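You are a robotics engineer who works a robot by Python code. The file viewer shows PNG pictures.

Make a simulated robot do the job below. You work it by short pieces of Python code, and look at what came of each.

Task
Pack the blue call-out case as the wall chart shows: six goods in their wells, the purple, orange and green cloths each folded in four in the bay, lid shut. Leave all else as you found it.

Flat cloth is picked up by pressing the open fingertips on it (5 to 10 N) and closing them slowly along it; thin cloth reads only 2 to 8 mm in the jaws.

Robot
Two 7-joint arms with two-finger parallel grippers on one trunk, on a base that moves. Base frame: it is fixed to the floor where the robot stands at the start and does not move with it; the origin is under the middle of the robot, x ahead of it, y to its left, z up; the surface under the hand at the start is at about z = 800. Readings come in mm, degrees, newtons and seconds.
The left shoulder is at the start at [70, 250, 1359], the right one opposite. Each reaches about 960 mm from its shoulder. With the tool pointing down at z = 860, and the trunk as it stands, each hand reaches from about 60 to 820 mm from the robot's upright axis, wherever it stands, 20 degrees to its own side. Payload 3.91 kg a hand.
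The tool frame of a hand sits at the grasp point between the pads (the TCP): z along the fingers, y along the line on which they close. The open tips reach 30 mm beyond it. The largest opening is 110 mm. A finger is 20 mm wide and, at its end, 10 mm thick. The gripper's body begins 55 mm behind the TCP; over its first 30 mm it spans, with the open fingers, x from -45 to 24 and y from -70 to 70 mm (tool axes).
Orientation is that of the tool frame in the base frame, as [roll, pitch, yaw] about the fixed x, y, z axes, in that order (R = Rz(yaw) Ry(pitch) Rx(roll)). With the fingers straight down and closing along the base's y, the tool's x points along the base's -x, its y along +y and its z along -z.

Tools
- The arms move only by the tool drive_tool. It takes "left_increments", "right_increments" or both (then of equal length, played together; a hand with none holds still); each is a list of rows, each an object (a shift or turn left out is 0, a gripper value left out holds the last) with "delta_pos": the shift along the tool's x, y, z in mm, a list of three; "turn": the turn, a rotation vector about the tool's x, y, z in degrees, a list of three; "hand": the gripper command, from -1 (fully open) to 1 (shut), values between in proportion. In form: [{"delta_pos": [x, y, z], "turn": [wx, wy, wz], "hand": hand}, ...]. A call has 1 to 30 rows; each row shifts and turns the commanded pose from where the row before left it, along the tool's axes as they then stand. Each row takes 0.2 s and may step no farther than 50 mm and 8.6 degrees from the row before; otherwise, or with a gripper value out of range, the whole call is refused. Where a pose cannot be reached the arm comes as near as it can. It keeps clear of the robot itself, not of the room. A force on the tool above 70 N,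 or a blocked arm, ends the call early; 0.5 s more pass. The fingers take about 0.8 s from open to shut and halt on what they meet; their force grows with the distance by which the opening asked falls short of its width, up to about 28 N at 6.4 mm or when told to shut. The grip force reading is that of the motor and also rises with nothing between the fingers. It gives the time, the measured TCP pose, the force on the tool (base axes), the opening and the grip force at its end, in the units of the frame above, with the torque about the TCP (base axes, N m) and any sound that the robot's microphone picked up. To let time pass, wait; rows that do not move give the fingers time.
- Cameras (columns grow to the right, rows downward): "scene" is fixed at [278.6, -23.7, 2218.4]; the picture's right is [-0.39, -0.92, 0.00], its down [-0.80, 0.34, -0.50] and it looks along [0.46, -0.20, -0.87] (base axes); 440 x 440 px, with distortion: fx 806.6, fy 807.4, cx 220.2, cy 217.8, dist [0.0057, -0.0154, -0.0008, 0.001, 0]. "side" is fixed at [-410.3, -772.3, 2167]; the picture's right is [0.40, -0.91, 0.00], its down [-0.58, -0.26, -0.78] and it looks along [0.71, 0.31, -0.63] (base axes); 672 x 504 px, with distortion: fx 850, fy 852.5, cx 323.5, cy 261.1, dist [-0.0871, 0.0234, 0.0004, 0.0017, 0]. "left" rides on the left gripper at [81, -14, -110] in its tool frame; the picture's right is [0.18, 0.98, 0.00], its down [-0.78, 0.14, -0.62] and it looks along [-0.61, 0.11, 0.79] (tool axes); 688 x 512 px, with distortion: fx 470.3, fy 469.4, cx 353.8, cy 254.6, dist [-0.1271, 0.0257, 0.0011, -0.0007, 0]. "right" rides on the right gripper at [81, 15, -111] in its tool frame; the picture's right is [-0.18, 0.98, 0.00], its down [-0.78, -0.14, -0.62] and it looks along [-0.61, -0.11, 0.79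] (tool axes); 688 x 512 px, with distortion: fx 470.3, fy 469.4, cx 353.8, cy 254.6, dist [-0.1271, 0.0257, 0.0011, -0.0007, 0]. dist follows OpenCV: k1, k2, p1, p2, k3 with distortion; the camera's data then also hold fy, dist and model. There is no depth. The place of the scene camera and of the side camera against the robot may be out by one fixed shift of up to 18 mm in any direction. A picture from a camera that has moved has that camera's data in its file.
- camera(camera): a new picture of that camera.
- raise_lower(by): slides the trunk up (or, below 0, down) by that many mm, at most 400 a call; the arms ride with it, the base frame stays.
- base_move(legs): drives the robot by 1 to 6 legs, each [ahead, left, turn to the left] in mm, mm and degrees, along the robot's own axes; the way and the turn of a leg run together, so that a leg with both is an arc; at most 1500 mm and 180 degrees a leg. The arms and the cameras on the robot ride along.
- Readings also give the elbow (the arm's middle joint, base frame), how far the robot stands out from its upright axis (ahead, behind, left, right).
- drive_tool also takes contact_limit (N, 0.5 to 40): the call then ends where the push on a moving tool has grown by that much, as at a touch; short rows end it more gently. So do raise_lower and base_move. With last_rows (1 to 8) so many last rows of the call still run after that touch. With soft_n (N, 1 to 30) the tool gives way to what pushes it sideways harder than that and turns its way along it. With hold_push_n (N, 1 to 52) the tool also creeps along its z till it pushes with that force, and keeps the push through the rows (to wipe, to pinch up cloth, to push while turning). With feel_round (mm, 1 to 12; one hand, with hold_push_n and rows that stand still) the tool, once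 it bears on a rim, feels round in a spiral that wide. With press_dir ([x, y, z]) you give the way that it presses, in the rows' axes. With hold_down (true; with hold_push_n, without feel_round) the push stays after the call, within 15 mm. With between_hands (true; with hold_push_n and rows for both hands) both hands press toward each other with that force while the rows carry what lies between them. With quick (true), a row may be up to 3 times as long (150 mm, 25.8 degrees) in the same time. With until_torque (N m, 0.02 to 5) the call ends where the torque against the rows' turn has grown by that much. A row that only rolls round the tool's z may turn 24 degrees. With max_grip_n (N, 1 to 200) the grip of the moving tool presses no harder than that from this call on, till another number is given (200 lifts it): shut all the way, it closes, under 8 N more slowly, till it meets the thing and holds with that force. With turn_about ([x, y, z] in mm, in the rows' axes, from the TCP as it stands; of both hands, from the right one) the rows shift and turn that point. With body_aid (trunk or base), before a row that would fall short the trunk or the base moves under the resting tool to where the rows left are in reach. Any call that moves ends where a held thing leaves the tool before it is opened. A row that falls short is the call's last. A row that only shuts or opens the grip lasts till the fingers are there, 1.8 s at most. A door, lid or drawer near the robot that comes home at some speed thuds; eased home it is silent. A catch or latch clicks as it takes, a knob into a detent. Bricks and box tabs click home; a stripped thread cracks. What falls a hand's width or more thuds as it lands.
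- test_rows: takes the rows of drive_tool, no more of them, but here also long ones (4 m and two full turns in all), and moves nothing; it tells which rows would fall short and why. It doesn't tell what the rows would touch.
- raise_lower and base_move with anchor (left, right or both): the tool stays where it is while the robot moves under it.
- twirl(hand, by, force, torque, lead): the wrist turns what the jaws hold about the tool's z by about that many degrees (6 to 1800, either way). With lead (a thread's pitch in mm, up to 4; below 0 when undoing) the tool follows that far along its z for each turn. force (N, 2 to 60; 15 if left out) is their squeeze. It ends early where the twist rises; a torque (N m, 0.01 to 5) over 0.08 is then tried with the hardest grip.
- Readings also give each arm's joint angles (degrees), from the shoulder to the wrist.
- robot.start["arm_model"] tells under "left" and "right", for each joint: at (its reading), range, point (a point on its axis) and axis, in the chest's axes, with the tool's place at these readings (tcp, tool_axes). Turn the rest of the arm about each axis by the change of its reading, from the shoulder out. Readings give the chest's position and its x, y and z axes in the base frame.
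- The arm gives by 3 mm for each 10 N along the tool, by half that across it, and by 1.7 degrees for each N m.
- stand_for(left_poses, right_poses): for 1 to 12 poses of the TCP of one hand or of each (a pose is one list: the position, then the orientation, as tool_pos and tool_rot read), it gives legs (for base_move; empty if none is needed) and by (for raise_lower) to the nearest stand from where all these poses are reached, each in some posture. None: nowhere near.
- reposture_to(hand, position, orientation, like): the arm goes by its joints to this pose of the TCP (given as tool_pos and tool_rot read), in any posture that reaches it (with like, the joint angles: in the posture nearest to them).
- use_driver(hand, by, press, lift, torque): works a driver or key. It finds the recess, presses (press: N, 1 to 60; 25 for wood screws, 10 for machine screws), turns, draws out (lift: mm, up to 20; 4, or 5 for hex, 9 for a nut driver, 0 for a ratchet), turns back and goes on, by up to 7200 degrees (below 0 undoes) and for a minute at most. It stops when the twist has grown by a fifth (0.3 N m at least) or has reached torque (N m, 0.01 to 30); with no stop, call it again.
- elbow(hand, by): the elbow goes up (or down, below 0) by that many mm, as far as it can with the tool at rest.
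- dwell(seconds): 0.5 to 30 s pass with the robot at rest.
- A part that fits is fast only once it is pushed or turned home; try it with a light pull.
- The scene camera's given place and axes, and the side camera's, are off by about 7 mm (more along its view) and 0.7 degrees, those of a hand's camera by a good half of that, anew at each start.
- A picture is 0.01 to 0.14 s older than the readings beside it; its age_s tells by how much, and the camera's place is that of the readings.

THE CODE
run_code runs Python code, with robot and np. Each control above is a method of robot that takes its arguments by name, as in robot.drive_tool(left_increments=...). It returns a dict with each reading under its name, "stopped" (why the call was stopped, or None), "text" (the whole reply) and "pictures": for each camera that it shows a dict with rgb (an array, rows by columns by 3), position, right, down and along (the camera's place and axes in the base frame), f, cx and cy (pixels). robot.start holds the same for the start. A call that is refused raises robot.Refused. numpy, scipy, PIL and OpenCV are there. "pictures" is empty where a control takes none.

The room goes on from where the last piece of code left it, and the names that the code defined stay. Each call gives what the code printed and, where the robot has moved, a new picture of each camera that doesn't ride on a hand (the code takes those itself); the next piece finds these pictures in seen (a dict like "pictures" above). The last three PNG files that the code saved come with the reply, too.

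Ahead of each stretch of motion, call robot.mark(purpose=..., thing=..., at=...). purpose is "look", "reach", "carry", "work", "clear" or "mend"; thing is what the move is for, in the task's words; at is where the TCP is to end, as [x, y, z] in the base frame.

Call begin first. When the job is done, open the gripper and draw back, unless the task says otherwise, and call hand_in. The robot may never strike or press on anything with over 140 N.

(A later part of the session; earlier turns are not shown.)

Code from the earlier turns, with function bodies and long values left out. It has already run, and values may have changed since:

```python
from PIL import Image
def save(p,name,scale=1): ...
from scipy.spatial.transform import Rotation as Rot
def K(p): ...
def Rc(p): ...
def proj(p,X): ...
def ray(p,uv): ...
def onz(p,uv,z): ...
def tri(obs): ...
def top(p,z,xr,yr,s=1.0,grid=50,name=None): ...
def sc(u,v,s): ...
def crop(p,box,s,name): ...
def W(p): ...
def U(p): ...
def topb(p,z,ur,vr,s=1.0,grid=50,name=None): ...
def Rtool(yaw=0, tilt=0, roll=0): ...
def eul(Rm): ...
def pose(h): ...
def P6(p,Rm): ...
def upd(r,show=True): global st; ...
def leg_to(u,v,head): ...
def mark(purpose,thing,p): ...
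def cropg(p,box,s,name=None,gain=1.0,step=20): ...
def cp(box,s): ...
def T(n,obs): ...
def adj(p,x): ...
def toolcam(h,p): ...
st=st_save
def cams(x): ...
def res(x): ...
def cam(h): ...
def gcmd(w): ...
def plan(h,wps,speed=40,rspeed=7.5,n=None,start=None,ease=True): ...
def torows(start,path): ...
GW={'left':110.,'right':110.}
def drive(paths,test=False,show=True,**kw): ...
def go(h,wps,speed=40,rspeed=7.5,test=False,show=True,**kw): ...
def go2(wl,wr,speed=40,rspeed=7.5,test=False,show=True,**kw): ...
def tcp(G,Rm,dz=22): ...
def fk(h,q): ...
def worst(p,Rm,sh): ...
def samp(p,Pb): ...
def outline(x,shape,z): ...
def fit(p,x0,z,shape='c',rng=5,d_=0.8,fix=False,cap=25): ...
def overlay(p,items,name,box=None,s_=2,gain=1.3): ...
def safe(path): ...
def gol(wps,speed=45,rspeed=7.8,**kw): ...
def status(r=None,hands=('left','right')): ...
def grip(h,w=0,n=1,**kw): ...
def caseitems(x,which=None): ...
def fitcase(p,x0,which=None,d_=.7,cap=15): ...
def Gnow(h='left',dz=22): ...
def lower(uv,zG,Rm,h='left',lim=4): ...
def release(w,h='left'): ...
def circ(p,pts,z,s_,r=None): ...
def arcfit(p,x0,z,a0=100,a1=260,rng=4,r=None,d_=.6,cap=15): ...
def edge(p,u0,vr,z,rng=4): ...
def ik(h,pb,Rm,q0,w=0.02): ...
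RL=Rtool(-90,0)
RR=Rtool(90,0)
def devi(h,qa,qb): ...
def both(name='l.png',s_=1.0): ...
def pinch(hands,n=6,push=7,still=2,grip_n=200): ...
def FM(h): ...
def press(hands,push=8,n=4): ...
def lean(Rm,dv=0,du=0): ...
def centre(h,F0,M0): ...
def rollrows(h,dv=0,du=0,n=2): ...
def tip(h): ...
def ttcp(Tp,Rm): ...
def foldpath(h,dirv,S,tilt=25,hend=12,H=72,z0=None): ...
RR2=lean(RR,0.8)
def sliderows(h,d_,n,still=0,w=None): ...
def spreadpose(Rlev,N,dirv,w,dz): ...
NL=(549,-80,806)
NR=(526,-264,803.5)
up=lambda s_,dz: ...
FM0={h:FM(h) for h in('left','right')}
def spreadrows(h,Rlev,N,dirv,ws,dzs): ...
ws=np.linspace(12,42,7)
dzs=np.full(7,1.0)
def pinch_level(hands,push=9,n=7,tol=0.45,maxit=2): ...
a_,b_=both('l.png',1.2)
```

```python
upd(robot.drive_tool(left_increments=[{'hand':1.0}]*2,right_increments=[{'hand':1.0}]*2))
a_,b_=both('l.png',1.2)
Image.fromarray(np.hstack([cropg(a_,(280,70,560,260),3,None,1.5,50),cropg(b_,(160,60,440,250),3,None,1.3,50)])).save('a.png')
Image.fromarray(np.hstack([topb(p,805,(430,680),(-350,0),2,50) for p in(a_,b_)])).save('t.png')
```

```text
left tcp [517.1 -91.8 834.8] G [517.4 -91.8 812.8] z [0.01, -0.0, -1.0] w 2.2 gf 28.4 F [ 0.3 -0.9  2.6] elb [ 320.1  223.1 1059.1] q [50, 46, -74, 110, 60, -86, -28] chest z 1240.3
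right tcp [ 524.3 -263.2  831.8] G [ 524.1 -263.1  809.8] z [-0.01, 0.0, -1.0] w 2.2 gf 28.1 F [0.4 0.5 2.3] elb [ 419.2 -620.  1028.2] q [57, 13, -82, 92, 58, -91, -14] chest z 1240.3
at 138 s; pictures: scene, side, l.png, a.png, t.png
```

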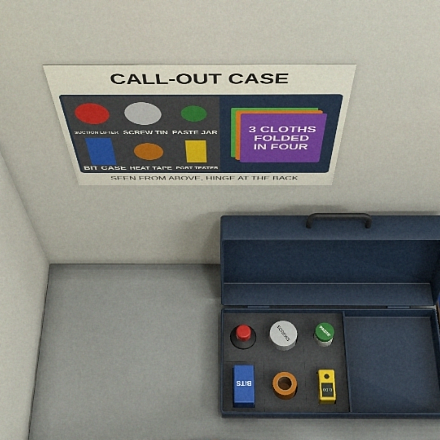

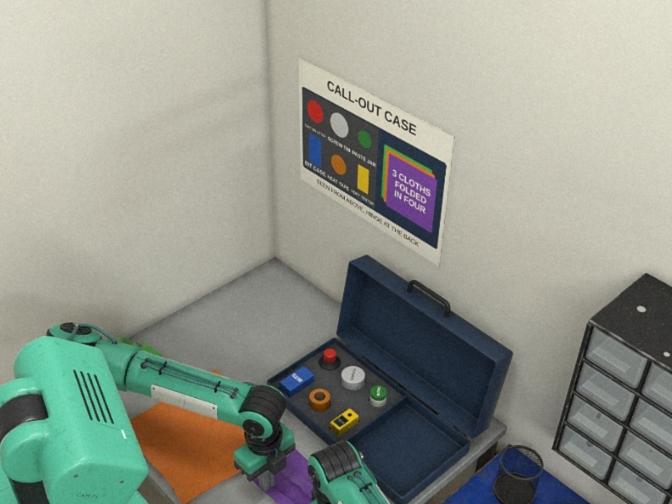

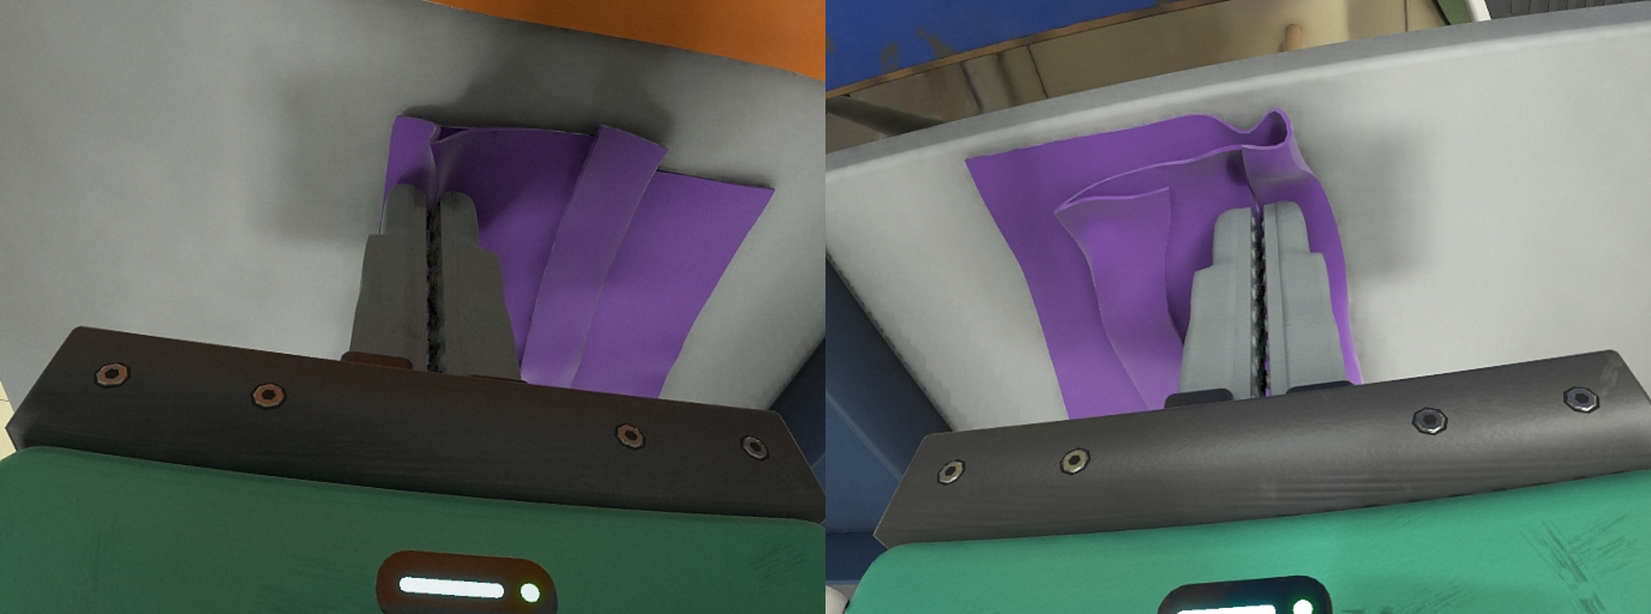

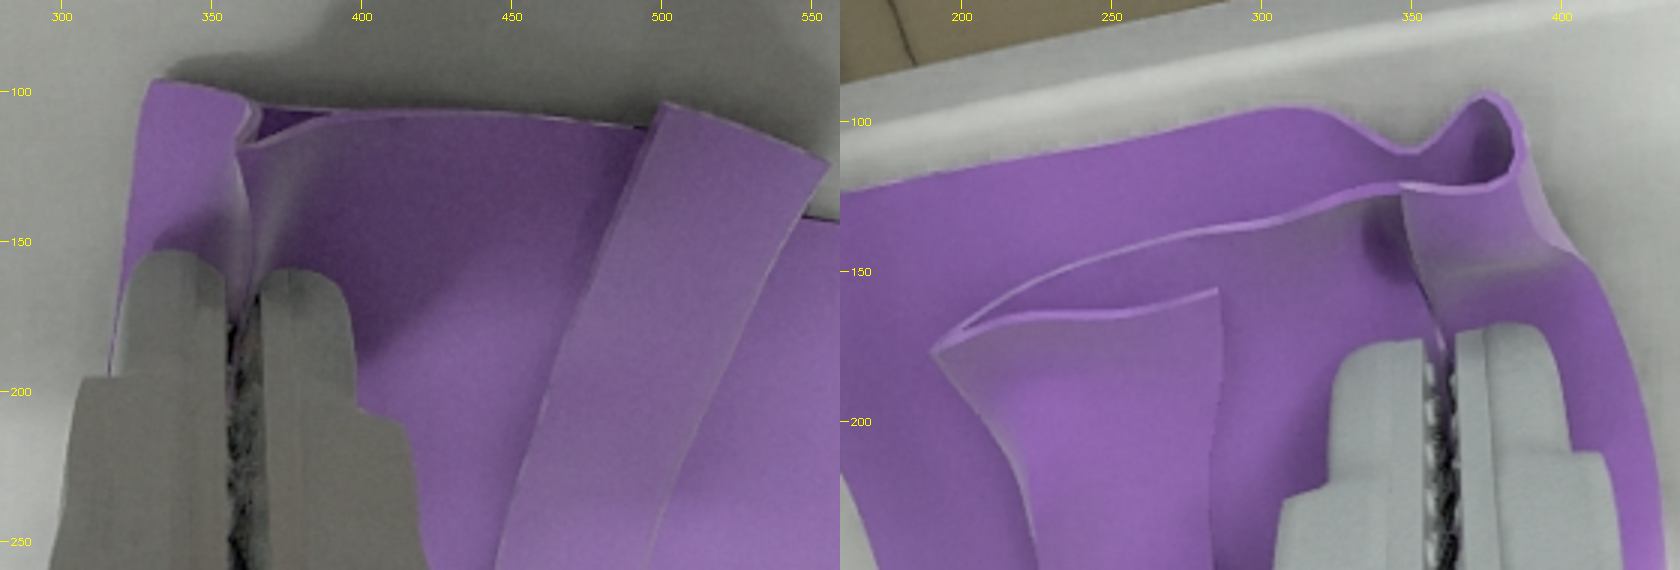

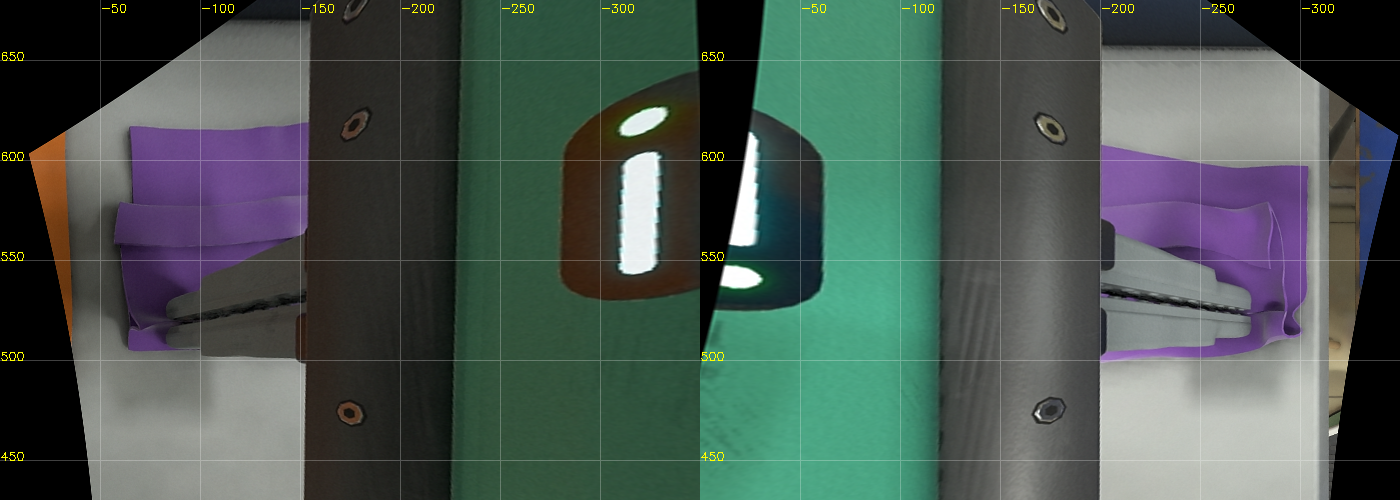

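```python
tl=tip('left'); tr=tip('right')
wl=[(ttcp(tl+[12,0,50],RL),RL),(ttcp(tl+[45,0,120],RL),RL),(ttcp(tl+[60,0,175],RL),RL)]
wr=[(ttcp(tr+[8,0,50],RR2),RR2),(ttcp(tr+[35,-1,120],RR2),RR2),(ttcp(tr+[48,-2,176],RR2),RR2)]
r=go2(wl,wr,speed=25,test=True); assert 'every row is in reach' in r['text']
mark('mend','purple cloth',wr[-1][0])
go2(wl,wr,speed=25)
a_,b_=both('l.png',1.2); cropg(cam('side'),(200,340,440,504),5,'d.png',1.2,50);
```

```text
10 rows: every row is in reach
left tcp [ 577.   -92.3 1009.5] G [577.  -92.3 987.5] z [0.0, -0.0, -1.0] w 2.2 gf 28.2 F [ 0.1 -1.  -0.3] elb [ 372.4  209.7 1123.9] q [66, 43, -64, 108, 75, -103, -30] chest z 1240.3
right tcp [ 571.9 -265.5 1006.8] G [ 571.6 -265.5  984.8] z [-0.02, -0.0, -1.0] w 2.2 gf 28.6 F [ 0.4  0.9 -0.1] elb [ 465.9 -615.1 1130.2] q [73, 12, -75, 92, 74, -102, -14] chest z 1240.3
at 142 s; pictures: scene, side, l.png, d.png
```

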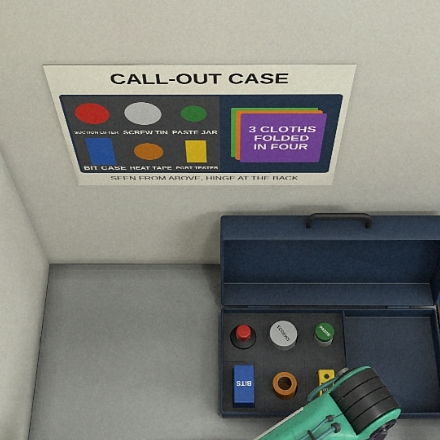

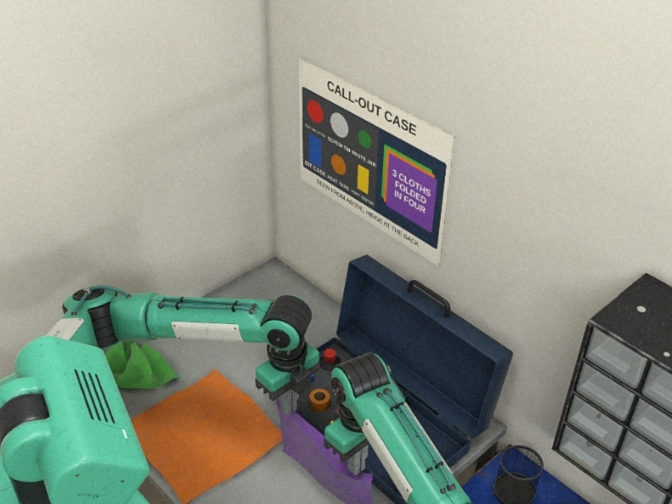

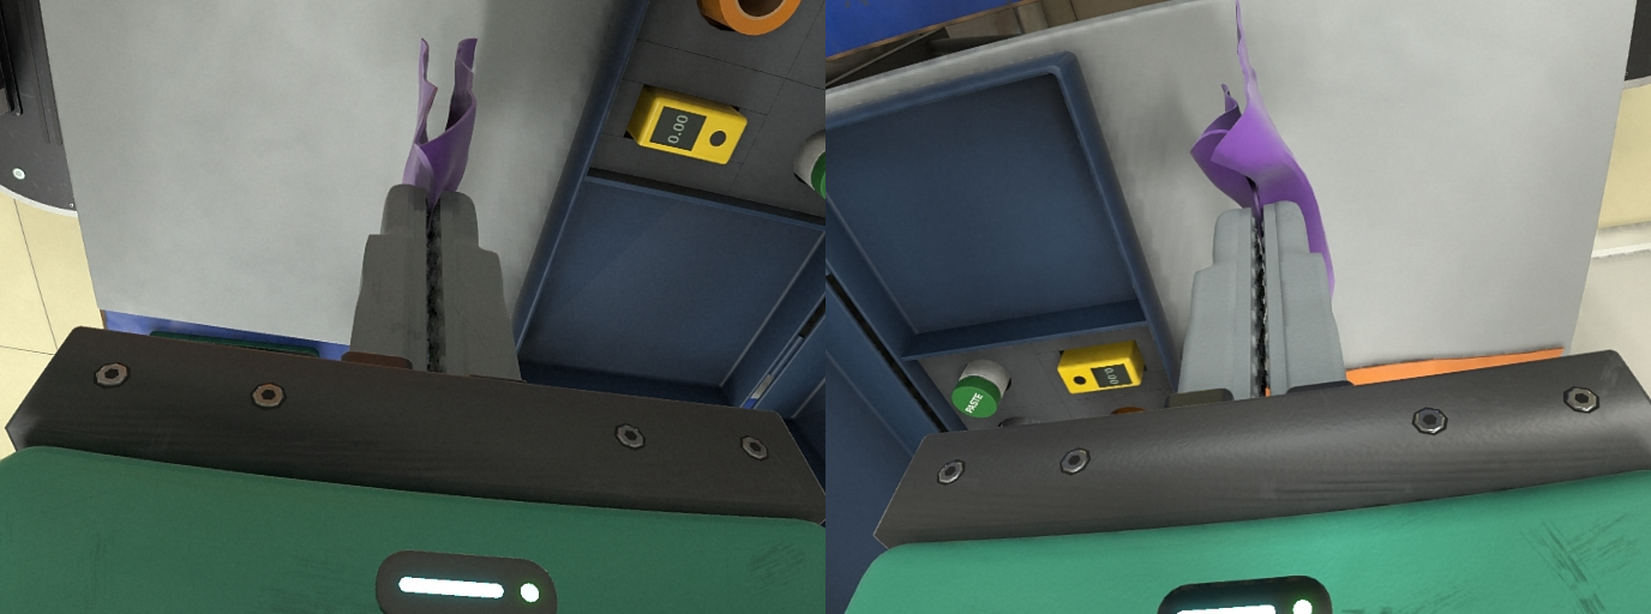

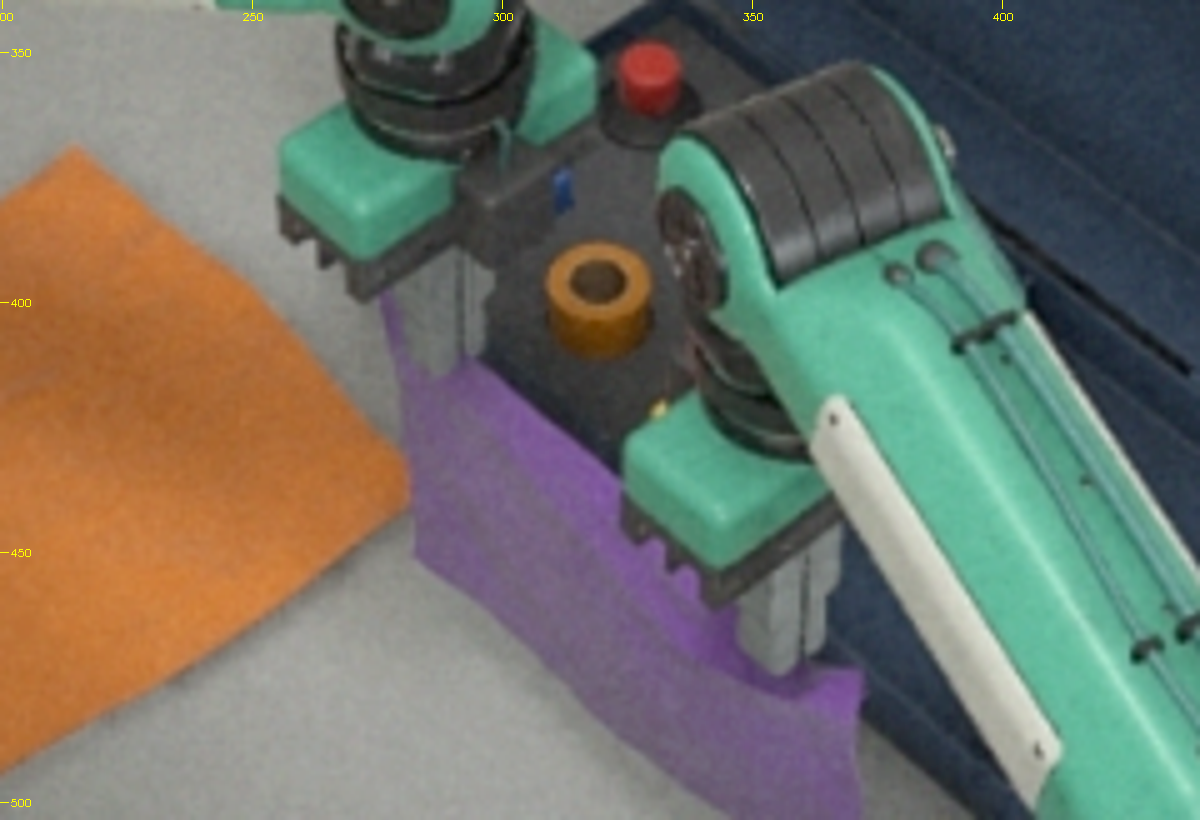

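```python
def onplane(p,uv,axis,val):
    d_=U(ray(p,uv)[0]); o=U(p['position']); return o+d_*(val-o[axis])/d_[axis]
Dc=cam('side'); e=cp((200,340),5)
T('long leaf left corner',[(a_,sc(422,39,1.2)),(Dc,e(416,556))])
print('long L',onplane(a_,sc(422,39,1.2),1,-62),'short L',onplane(a_,sc(468,39,1.2),1,-58))
print('side bottom edge',[onplane(Dc,e(*x),0,572) for x in[(416,556),(600,720),(720,810)]],tip('left'),tip('right'))
Image.fromarray(np.hstack([cropg(a_,(310,10,430,180),6,None,1.5,50),cropg(b_,(290,0,410,170),6,None,1.3,50)])).save('a.png')
```

```text
long leaf left corner [572.9 -72.9 843.3] [0.9, 0.9]
long L [571.5 -62.  896.7] short L [588.1 -58.  901.4]
side bottom edge [array([572. , -72.7, 843.5]), array([ 572. , -178.4,  846.5]), array([ 572. , -243. ,  858.4])] [577.1 -92.3 979.5] [ 571.5 -265.5  976.8]
at 142 s; pictures: a.png
```

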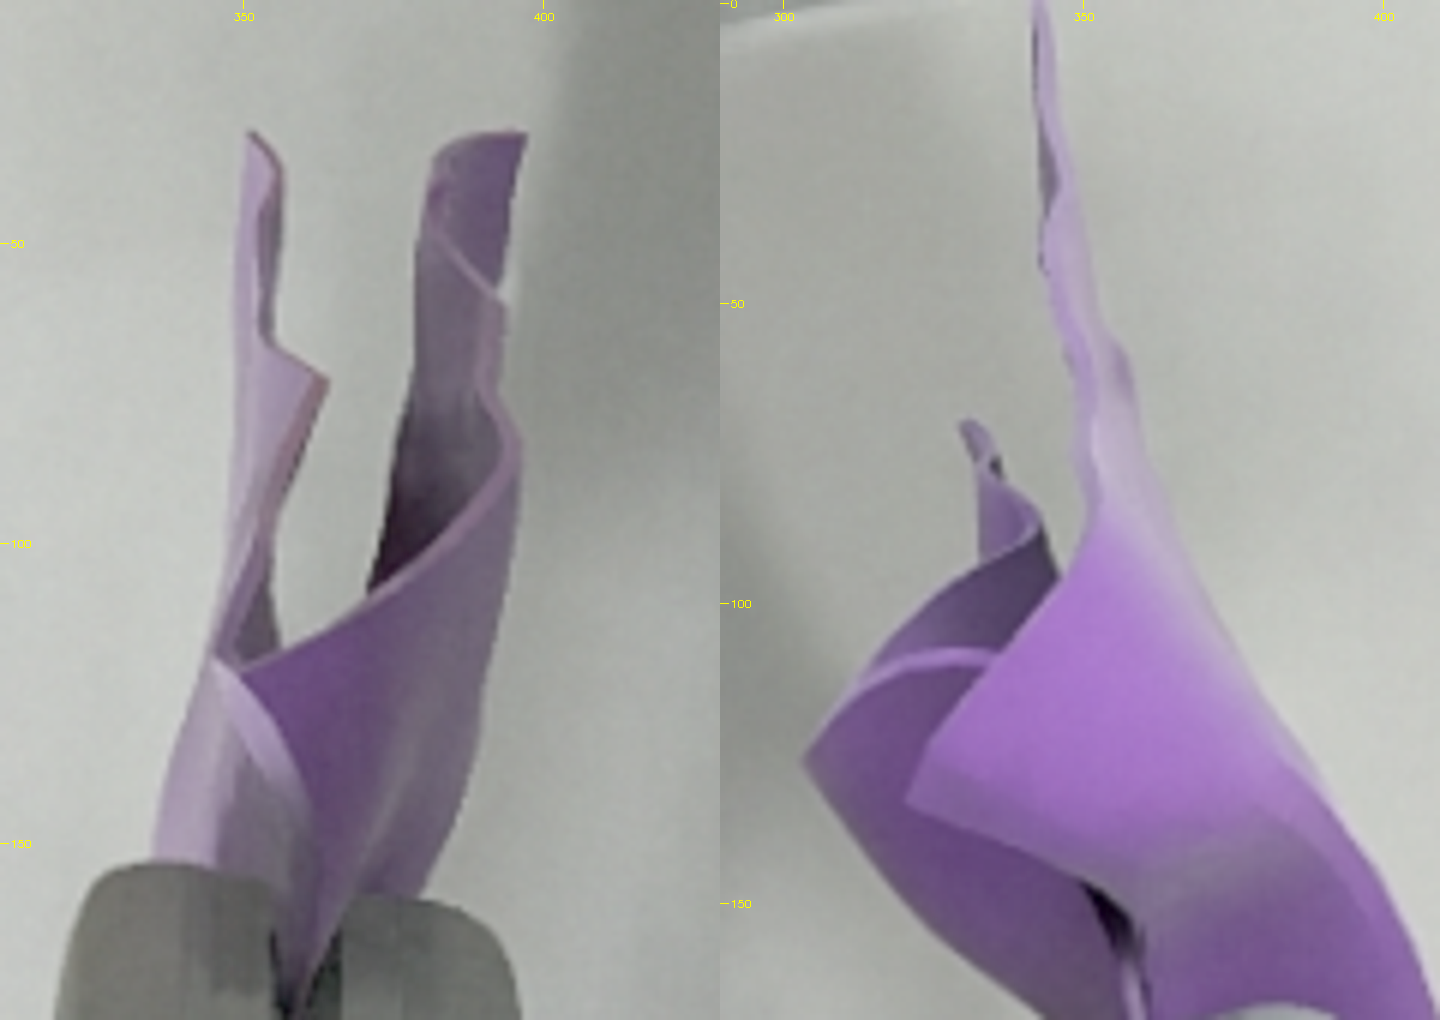

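```python
def laypath(h,Rlev,land,dirv,Lh,tilt=25,hend=9,z0=803,extra=4):
    dirv=np.array([dirv[0],dirv[1],0.]); ax=np.cross([0,0,1.],dirv); o=[]; p0=np.array([land[0],land[1],z0],float)
    for s_,hh,ft in[(-3,Lh+8,0),(.35*Lh,.68*Lh,.35),(.72*Lh,.32*Lh,.75),(Lh-hend+extra,hend,1)]:
        Rm=lean(Rlev,tilt*ft*ax[1],tilt*ft*ax[0]); o.append((ttcp(p0+dirv*s_+[0,0,hh],Rm),Rm,0))
    return o
wl=laypath('left',RL,(634,-90),(-1,0),134); wr=laypath('right',RR2,(628,-264),(-1,0),134,z0=801)
r=go2(wl,wr,speed=18,test=True); assert 'every row is in reach' in r['text'] and safe(plan('left',wl))
print('right elbow guess',ik('right',wr[-1][0],wr[-1][1],np.array(st['right_joint angles']))[1])
mark('mend','purple cloth',wr[-1][0])
go2(wl,wr,speed=18)
a_,b_=both('l.png',1.2)
Image.fromarray(np.hstack([topb(p,805,(430,680),(-350,0),2,50) for p in(a_,b_)])).save('t.png')
```

```text
18 rows: every row is in reach
max reach 550 worst elbow v 256
right elbow guess [ 419.4 -633.6 1035.4]
left tcp [491.5 -90.  838.8] G [500.7 -90.  818.8] z [0.42, -0.0, -0.91] w 2.2 gf 28.6 F [ 0.1 -2.3 -0.1] elb [ 274.8  252.5 1053.1] q [43, 52, -77, 125, 29, -78, -15] chest z 1240.7
right tcp [ 487.6 -263.3  837.2] G [ 496.6 -263.3  817.1] z [0.41, 0.0, -0.91] w 1.9 gf 28.0 F [0.8 1.9 0.3] elb [ 420.9 -634.4 1037.2] q [59, 15, -95, 108, 33, -90, 5] chest z 1240.7
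at 146 s; pictures: scene, side, l.png, t.png
```

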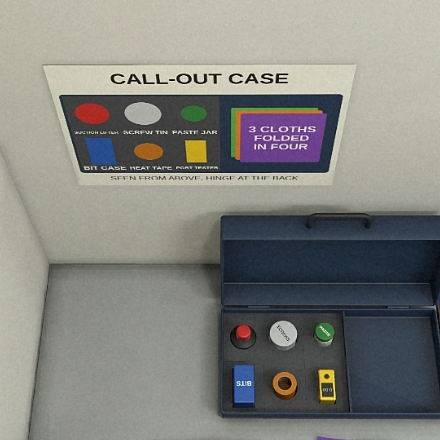

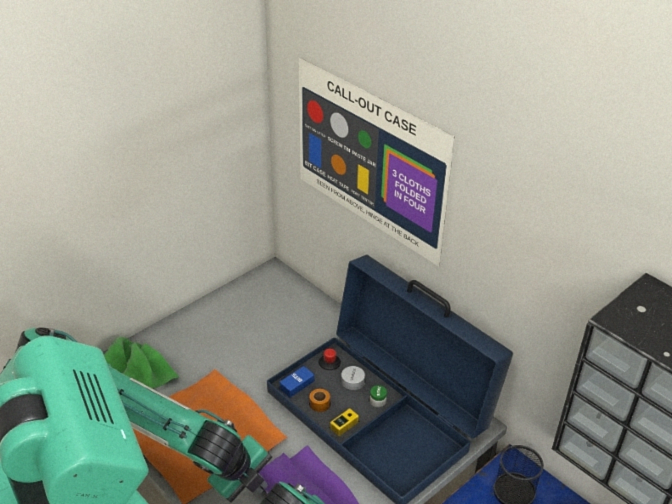

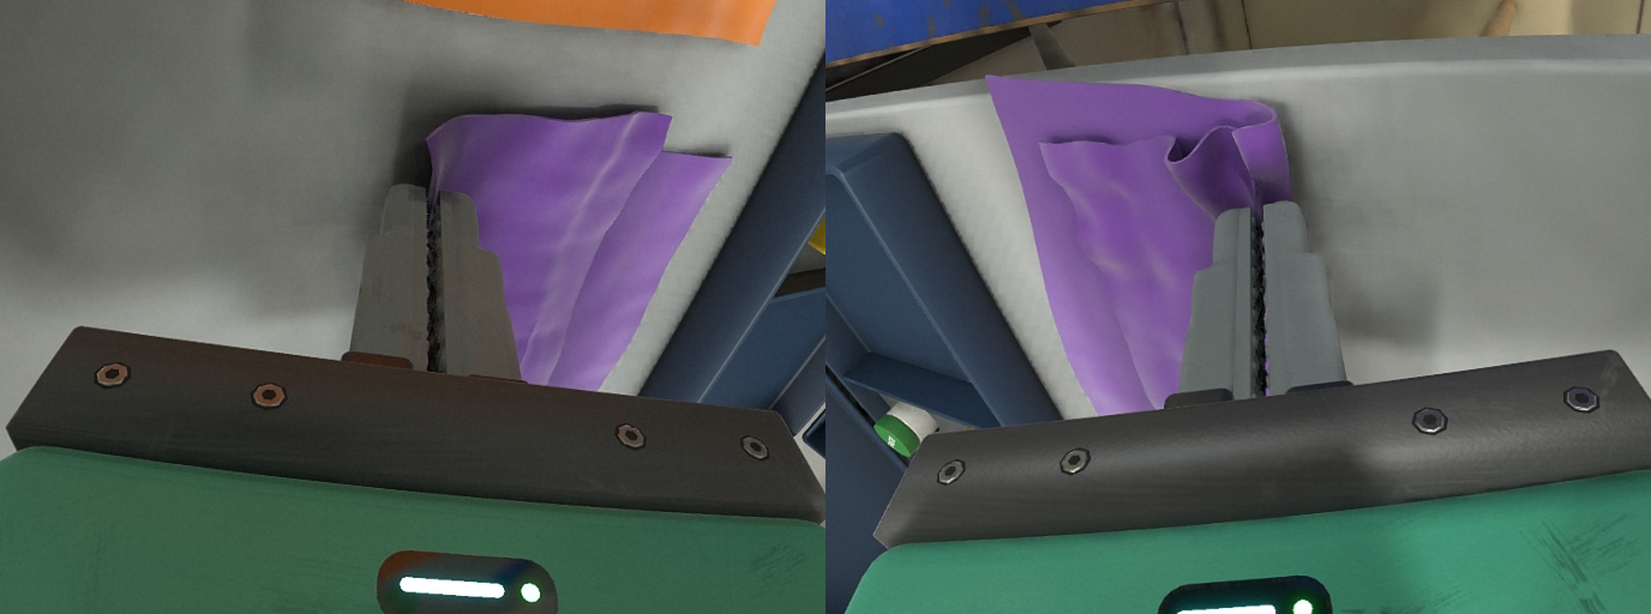

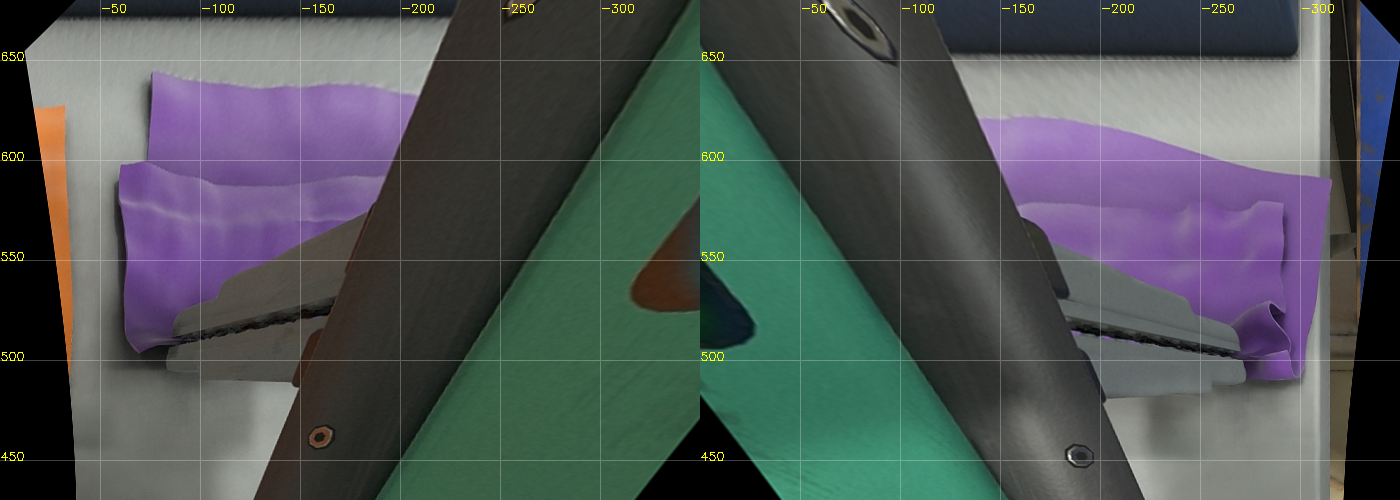

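```python
tl=tip('left'); tr=tip('right'); Ra_=pose('left')[1]; Rb2=pose('right')[1]
RL2=lean(RL,-0.55); RR2=lean(RR,0.7)
mark('mend','purple cloth',(552,-258,860))
go2([(ttcp(tl+[-1,0,3],Ra_),Ra_,20),(ttcp(tl+[-3,0,22],Ra_),Ra_,28),(ttcp((565,-90,838),RL2),RL2,28)],
    [(ttcp(tr+[-1,0,3],Rb2),Rb2,20),(ttcp(tr+[-3,0,22],Rb2),Rb2,28),(ttcp((552,-258,836),RR2),RR2,28)],speed=11)
a_,b_=both('l.png',1.2)
Image.fromarray(np.hstack([topb(p,805,(430,680),(-350,0),2,50) for p in(a_,b_)])).save('t.png')
```

```text
left tcp [565.6 -89.5 868.5] G [565.8 -89.5 846.5] z [0.01, 0.0, -1.0] w 28.2 gf 0.0 F [-0.  -0.7 -0.2] elb [ 344.8  210.8 1073. ] q [55, 44, -72, 104, 64, -89, -33] chest z 1240.0
right tcp [ 552.6 -258.3  867.1] G [ 552.5 -258.3  845.1] z [-0.01, -0.0, -1.0] w 27.8 gf 0.0 F [-0.   0.1  0.3] elb [ 439.6 -612.2 1063. ] q [63, 12, -83, 89, 64, -91, -14] chest z 1240.0
at 148 s; pictures: scene, side, l.png, t.png
```

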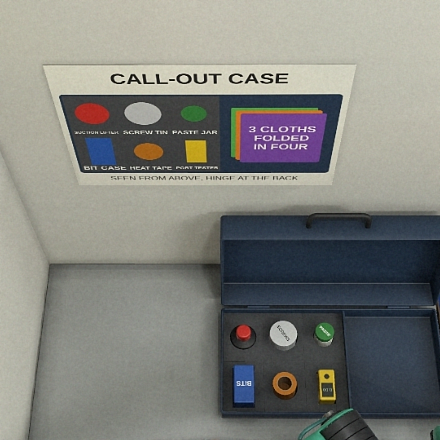

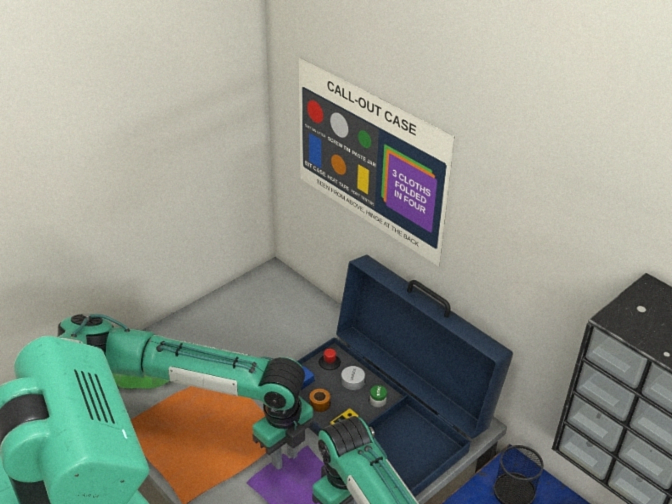

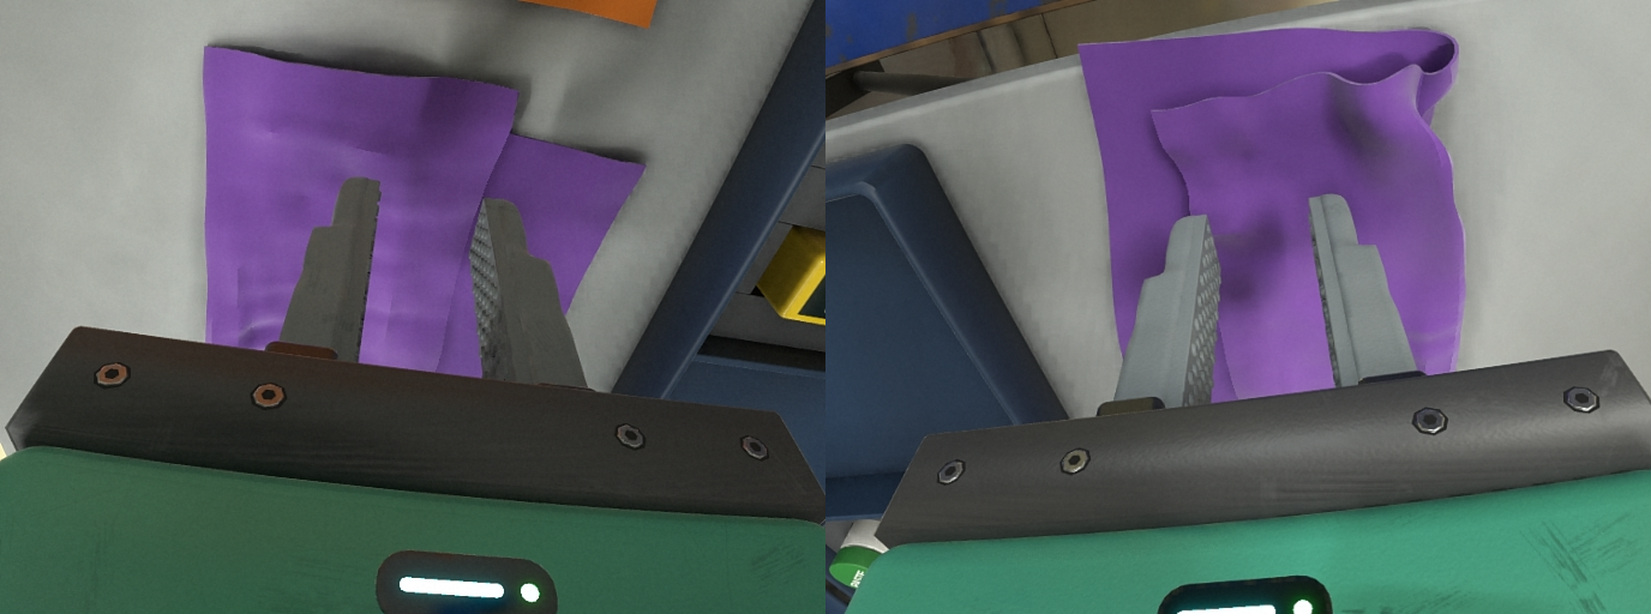

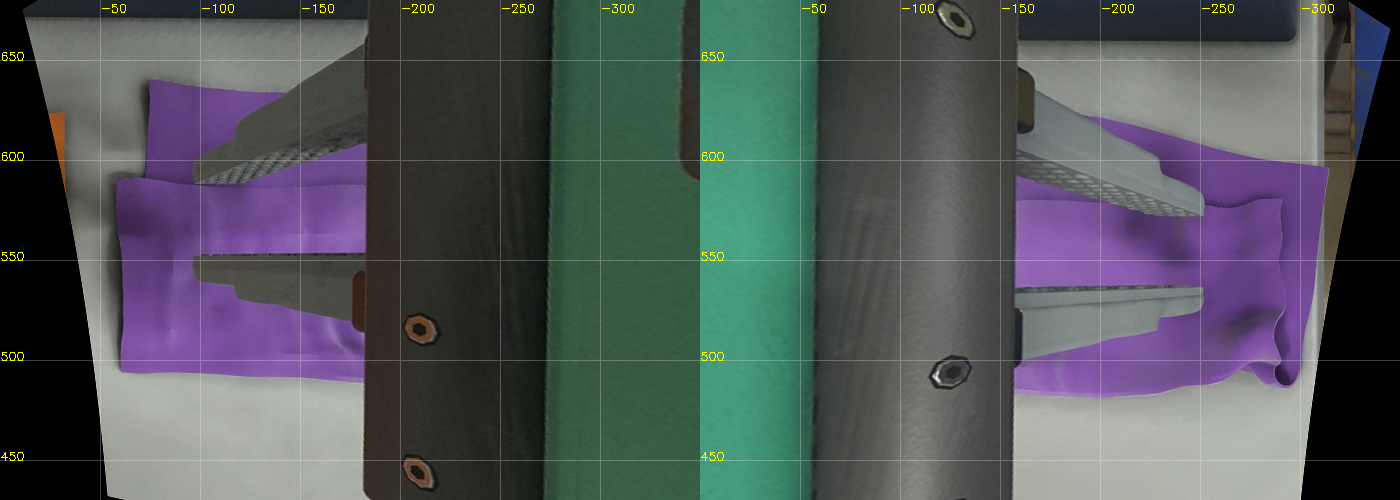

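```python
def pinch_full(hands,**kw):
    r=pinch_level(hands,**kw)
    if r['stopped']:
        upd(robot.drive_tool(**{h+'_increments':[{'hand':1.0}]*2 for h in hands},hold_push_n=kw.get('push',9)))
go2([(ttcp((565,-86,807),RL2),RL2,28)],[(ttcp((553,-262,804),RR2),RR2,28)],speed=14,show=False)
pinch_full(['left','right'],push=8)
a_,b_=both('l.png',1.2)
```

```text
left tcp [564.3 -86.  834.9] G [564.6 -86.  812.9] z [0.01, 0.0, -1.0] w 28.2 gf 0.0 F [-0.4  0.6  9.4] elb [ 338.4  208.  1060.9] q [53, 43, -73, 102, 61, -86, -34] chest z 1240.4
right tcp [ 553.1 -262.3  831.3] G [ 552.8 -262.4  809.3] z [-0.01, -0.0, -1.0] w 27.8 gf 0.1 F [ 0.2 -0.9  9.7] elb [ 432.2 -612.1 1046.8] q [60, 12, -84, 86, 62, -88, -16] chest z 1240.4
left load centre along y -12.4 of 17.0 fz 9.4
right load centre along y -15.0 of 17.0 fz 9.5
left load centre along y -0.1 of 17.0 fz 8.0
right load centre along y -20.6 of 17.0 fz 6.9
left load centre along y 1.1 of 17.0 fz 7.1
right load centre along y 5.5 of 17.0 fz 8.5
left tcp [565.  -86.3 835.1] G [565.1 -86.2 813.1] z [0.01, 0.0, -1.0] w 2.2 gf 27.9 F [ 1.4 -1.5  7.8] elb [ 339.6  207.6 1060.9] q [53, 43, -73, 102, 62, -86, -34] chest z 1240.1
right tcp [ 553.2 -261.9  831.3] G [ 553.2 -261.8  809.3] z [-0.0, 0.01, -1.0] w 2.2 gf 28.1 F [0.7 0.1 8.5] elb [ 431.5 -613.6 1045.9] q [60, 12, -84, 87, 61, -88, -16] chest z 1240.1
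at 156 s; pictures: scene, side, l.png
```

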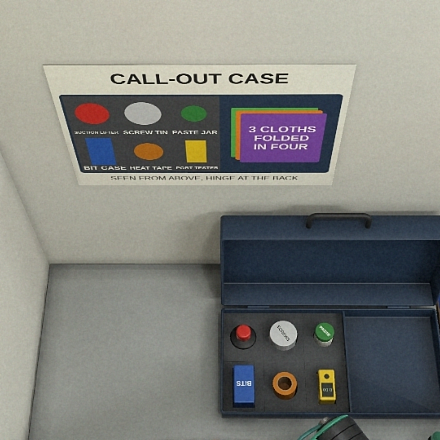

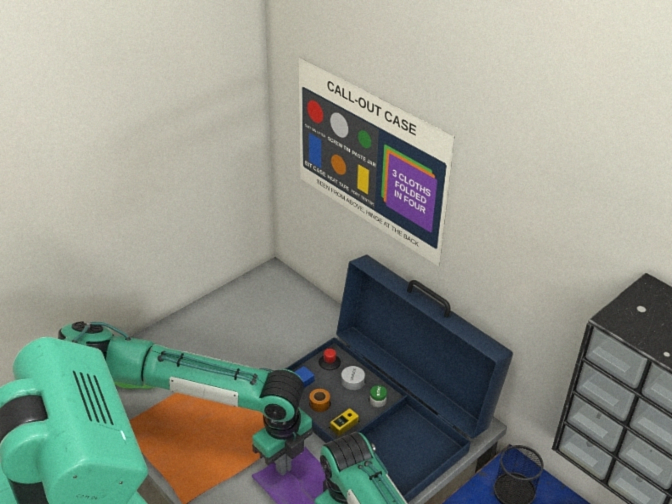

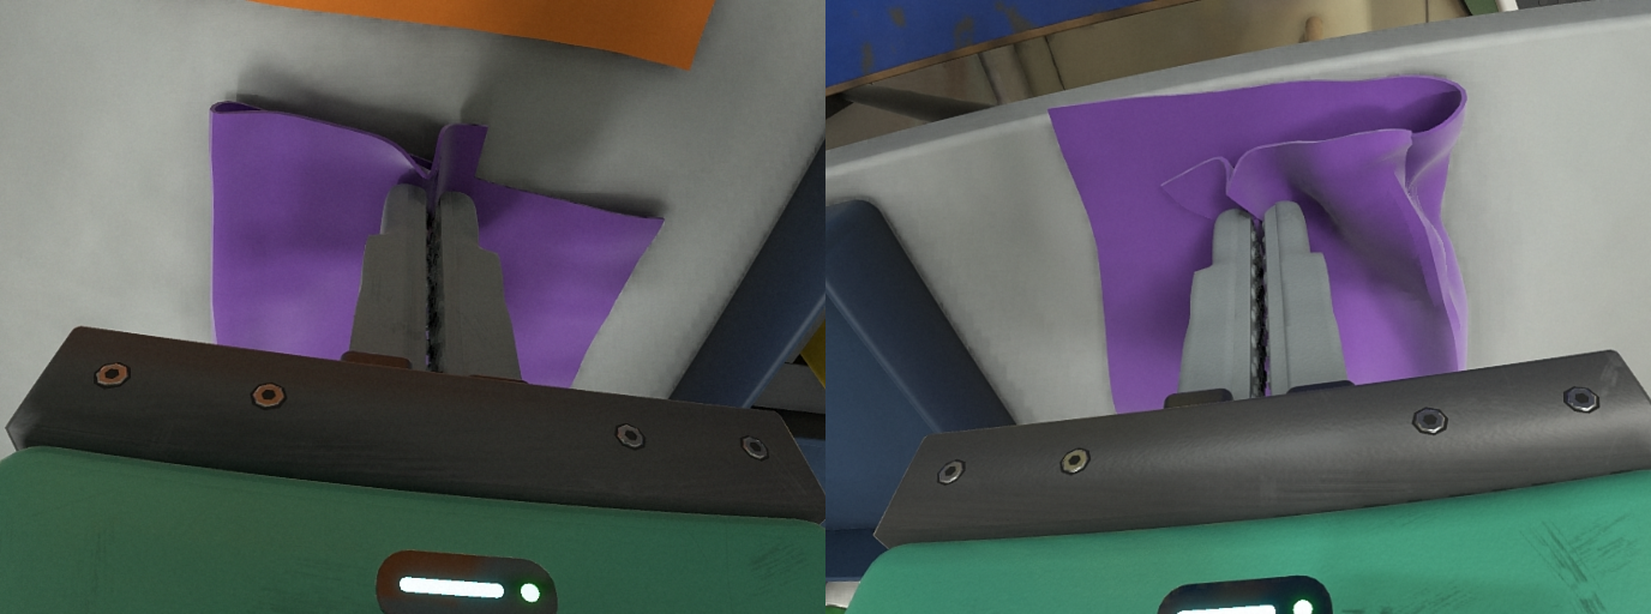

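```python
wl=[(ttcp((560,-85,870),RL),RL),(ttcp((565,-82,960),RL),RL),(ttcp((600,-80,1036),RL),RL)]
wr=[(ttcp((551,-262,867),RR),RR),(ttcp((557,-264,957),RR),RR),(ttcp((592,-265,1033),RR),RR)]
r=go2(wl,wr,speed=28,test=True); assert 'every row is in reach' in r['text']
mark('mend','purple cloth',wr[-1][0])
go2(wl,wr,speed=28)
a_,b_=both('l.png',1.2); Dc=cam('side'); cropg(Dc,(200,320,440,504),5,'d.png',1.2,50);
```

```text
11 rows: every row is in reach
left tcp [ 600.6  -80.1 1062.5] G [ 600.6  -80.2 1040.5] z [-0.0, -0.01, -1.0] w 2.2 gf 27.6 F [ 0.1 -3.3 -0.1] elb [ 384.4  214.9 1179.1] q [77, 44, -70, 104, 83, -102, -32] chest z 1240.6
right tcp [ 591.3 -263.  1060.8] G [ 591.3 -263.1 1038.8] z [-0.0, -0.0, -1.0] w 2.2 gf 28.0 F [ 0.5  2.9 -0.1] elb [ 479.1 -612.7 1192.1] q [82, 12, -78, 89, 82, -100, -14] chest z 1240.6
at 159 s; pictures: scene, side, l.png, d.png
```

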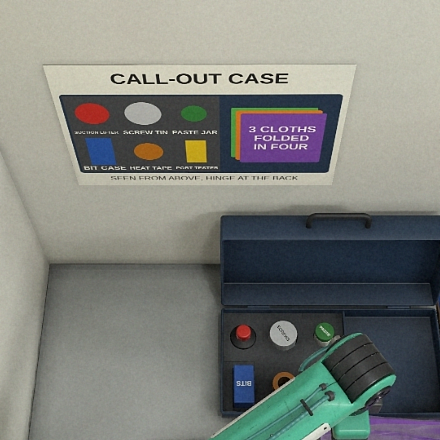

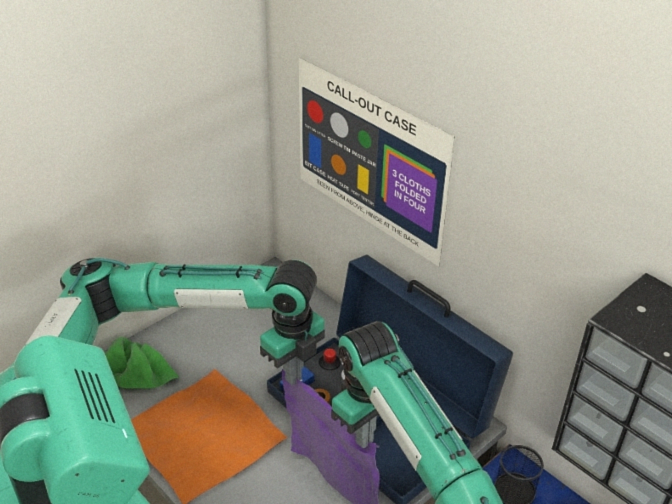

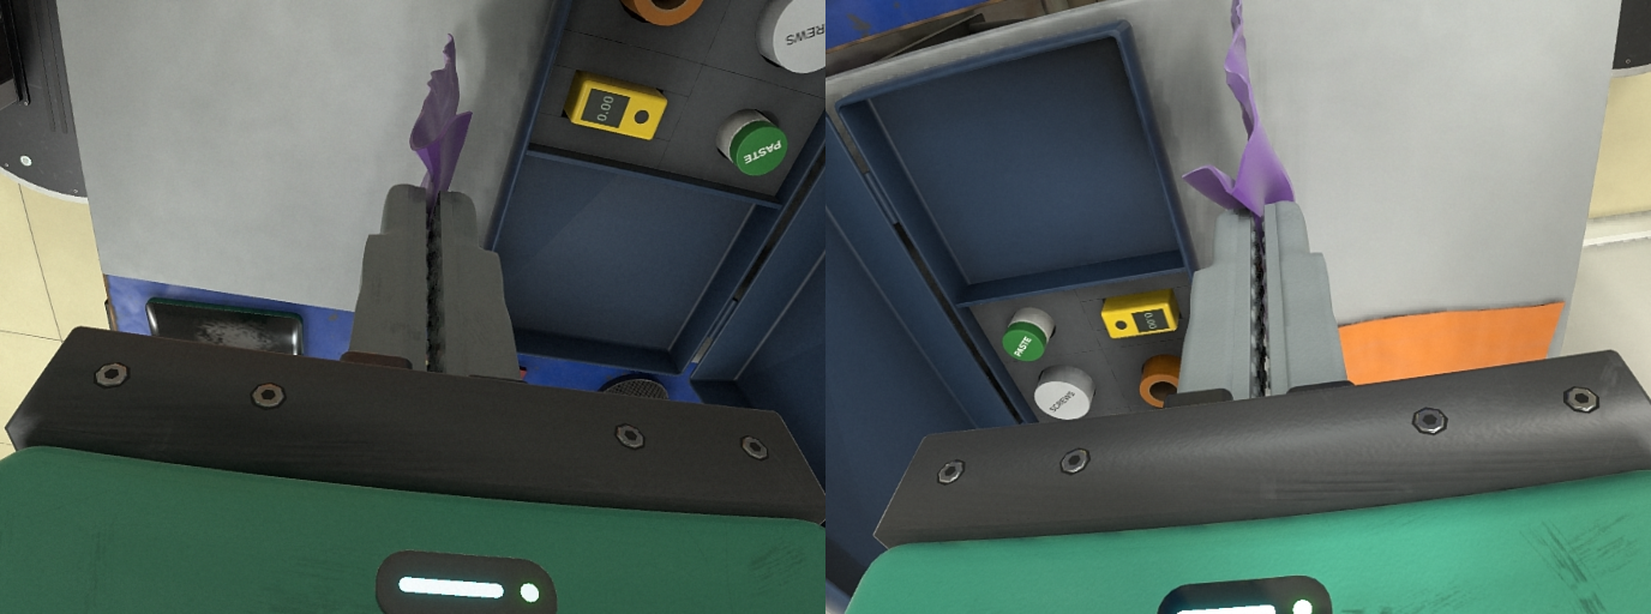

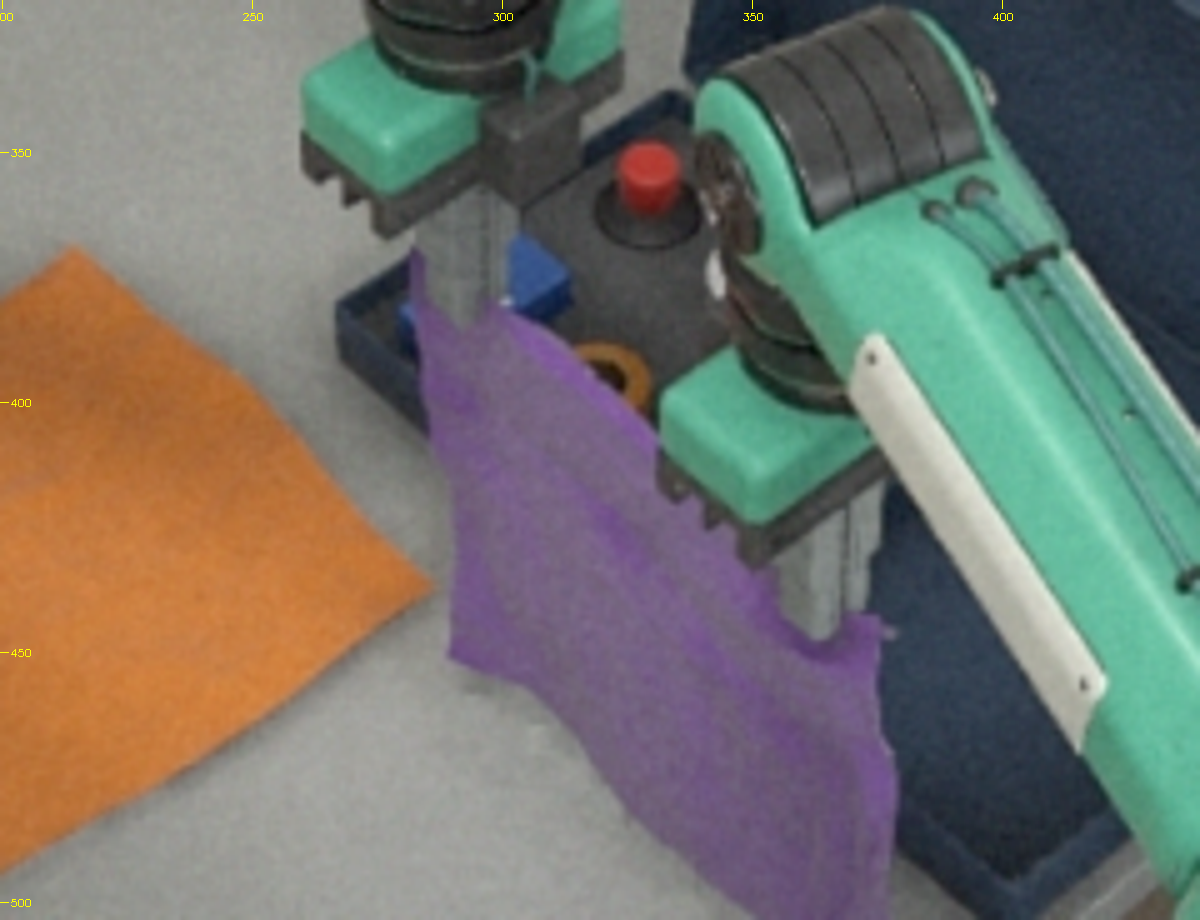

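```python
e=cp((200,320),5); print([onplane(Dc,e(*x),0,598) for x in[(450,657),(530,690),(625,800),(720,905)]])
def drape(Rlev,land,dirv,Lb,half=125,z0=803,hend=6,drag=5):
    # land: where the free end lands; dirv: direction in which the lower half is laid; Lb: hanging length below the fingertips
    dirv=np.array([dirv[0],dirv[1],0.]); p0=np.array([land[0],land[1],z0],float)-dirv*drag; r_=Lb-half; o=[]
    pts=[(-2,Lb+8),(.35*half,Lb-.33*half),(.75*half,Lb-.72*half),(half+drag+3,r_+2),(half+drag-.45*r_,.86*r_),(half+drag-.82*r_,.52*r_),(half+drag-r_+1,hend)]
    for s_,hh in pts: o.append((ttcp(p0+dirv*s_+[0,0,hh],Rlev),Rlev,0))
    return o
RL2=lean(RL,-0.2); RR2=lean(RR,0.1)
wl=drape(RL2,(638,-78),(-1,0),213); wr=drape(RR2,(630,-259),(-1,0),213,z0=800.5)
r=go2(wl,wr,speed=19,test=True); assert 'every row is in reach' in r['text']
mark('work','purple cloth',wr[-1][0])
go2(wl,wr,speed=19)
a_,b_=both('l.png',1.2)
Image.fromarray(np.hstack([topb(p,805,(430,680),(-350,0),2,50) for p in(a_,b_)])).save('t.png'); print(tip('left'),tip('right'))
```

```text
[array([598. , -61.6, 809.8]), array([ 598. , -109.7,  835.4]), array([ 598. , -164.1,  820.2]), array([ 598. , -217.1,  808.4])]
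22 rows: every row is in reach
left tcp [599.2 -77.1 839.6] G [599.3 -77.  817.6] z [0.0, 0.0, -1.0] w 2.2 gf 28.4 F [-0.  -4.5 -0.2] elb [ 359.8  203.3 1086.8] q [59, 42, -79, 96, 66, -83, -37] chest z 1240.5
right tcp [ 592.4 -259.5  836.2] G [ 592.5 -259.5  814.2] z [0.0, 0.0, -1.0] w 2.2 gf 28.7 F [0.3 4.3 0. ] elb [ 451.  -600.9 1082.9] q [67, 10, -90, 80, 68, -82, -19] chest z 1240.5
[599.3 -77.  809.6] [ 592.5 -259.4  806.2]
at 164 s; pictures: scene, side, l.png, t.png
```

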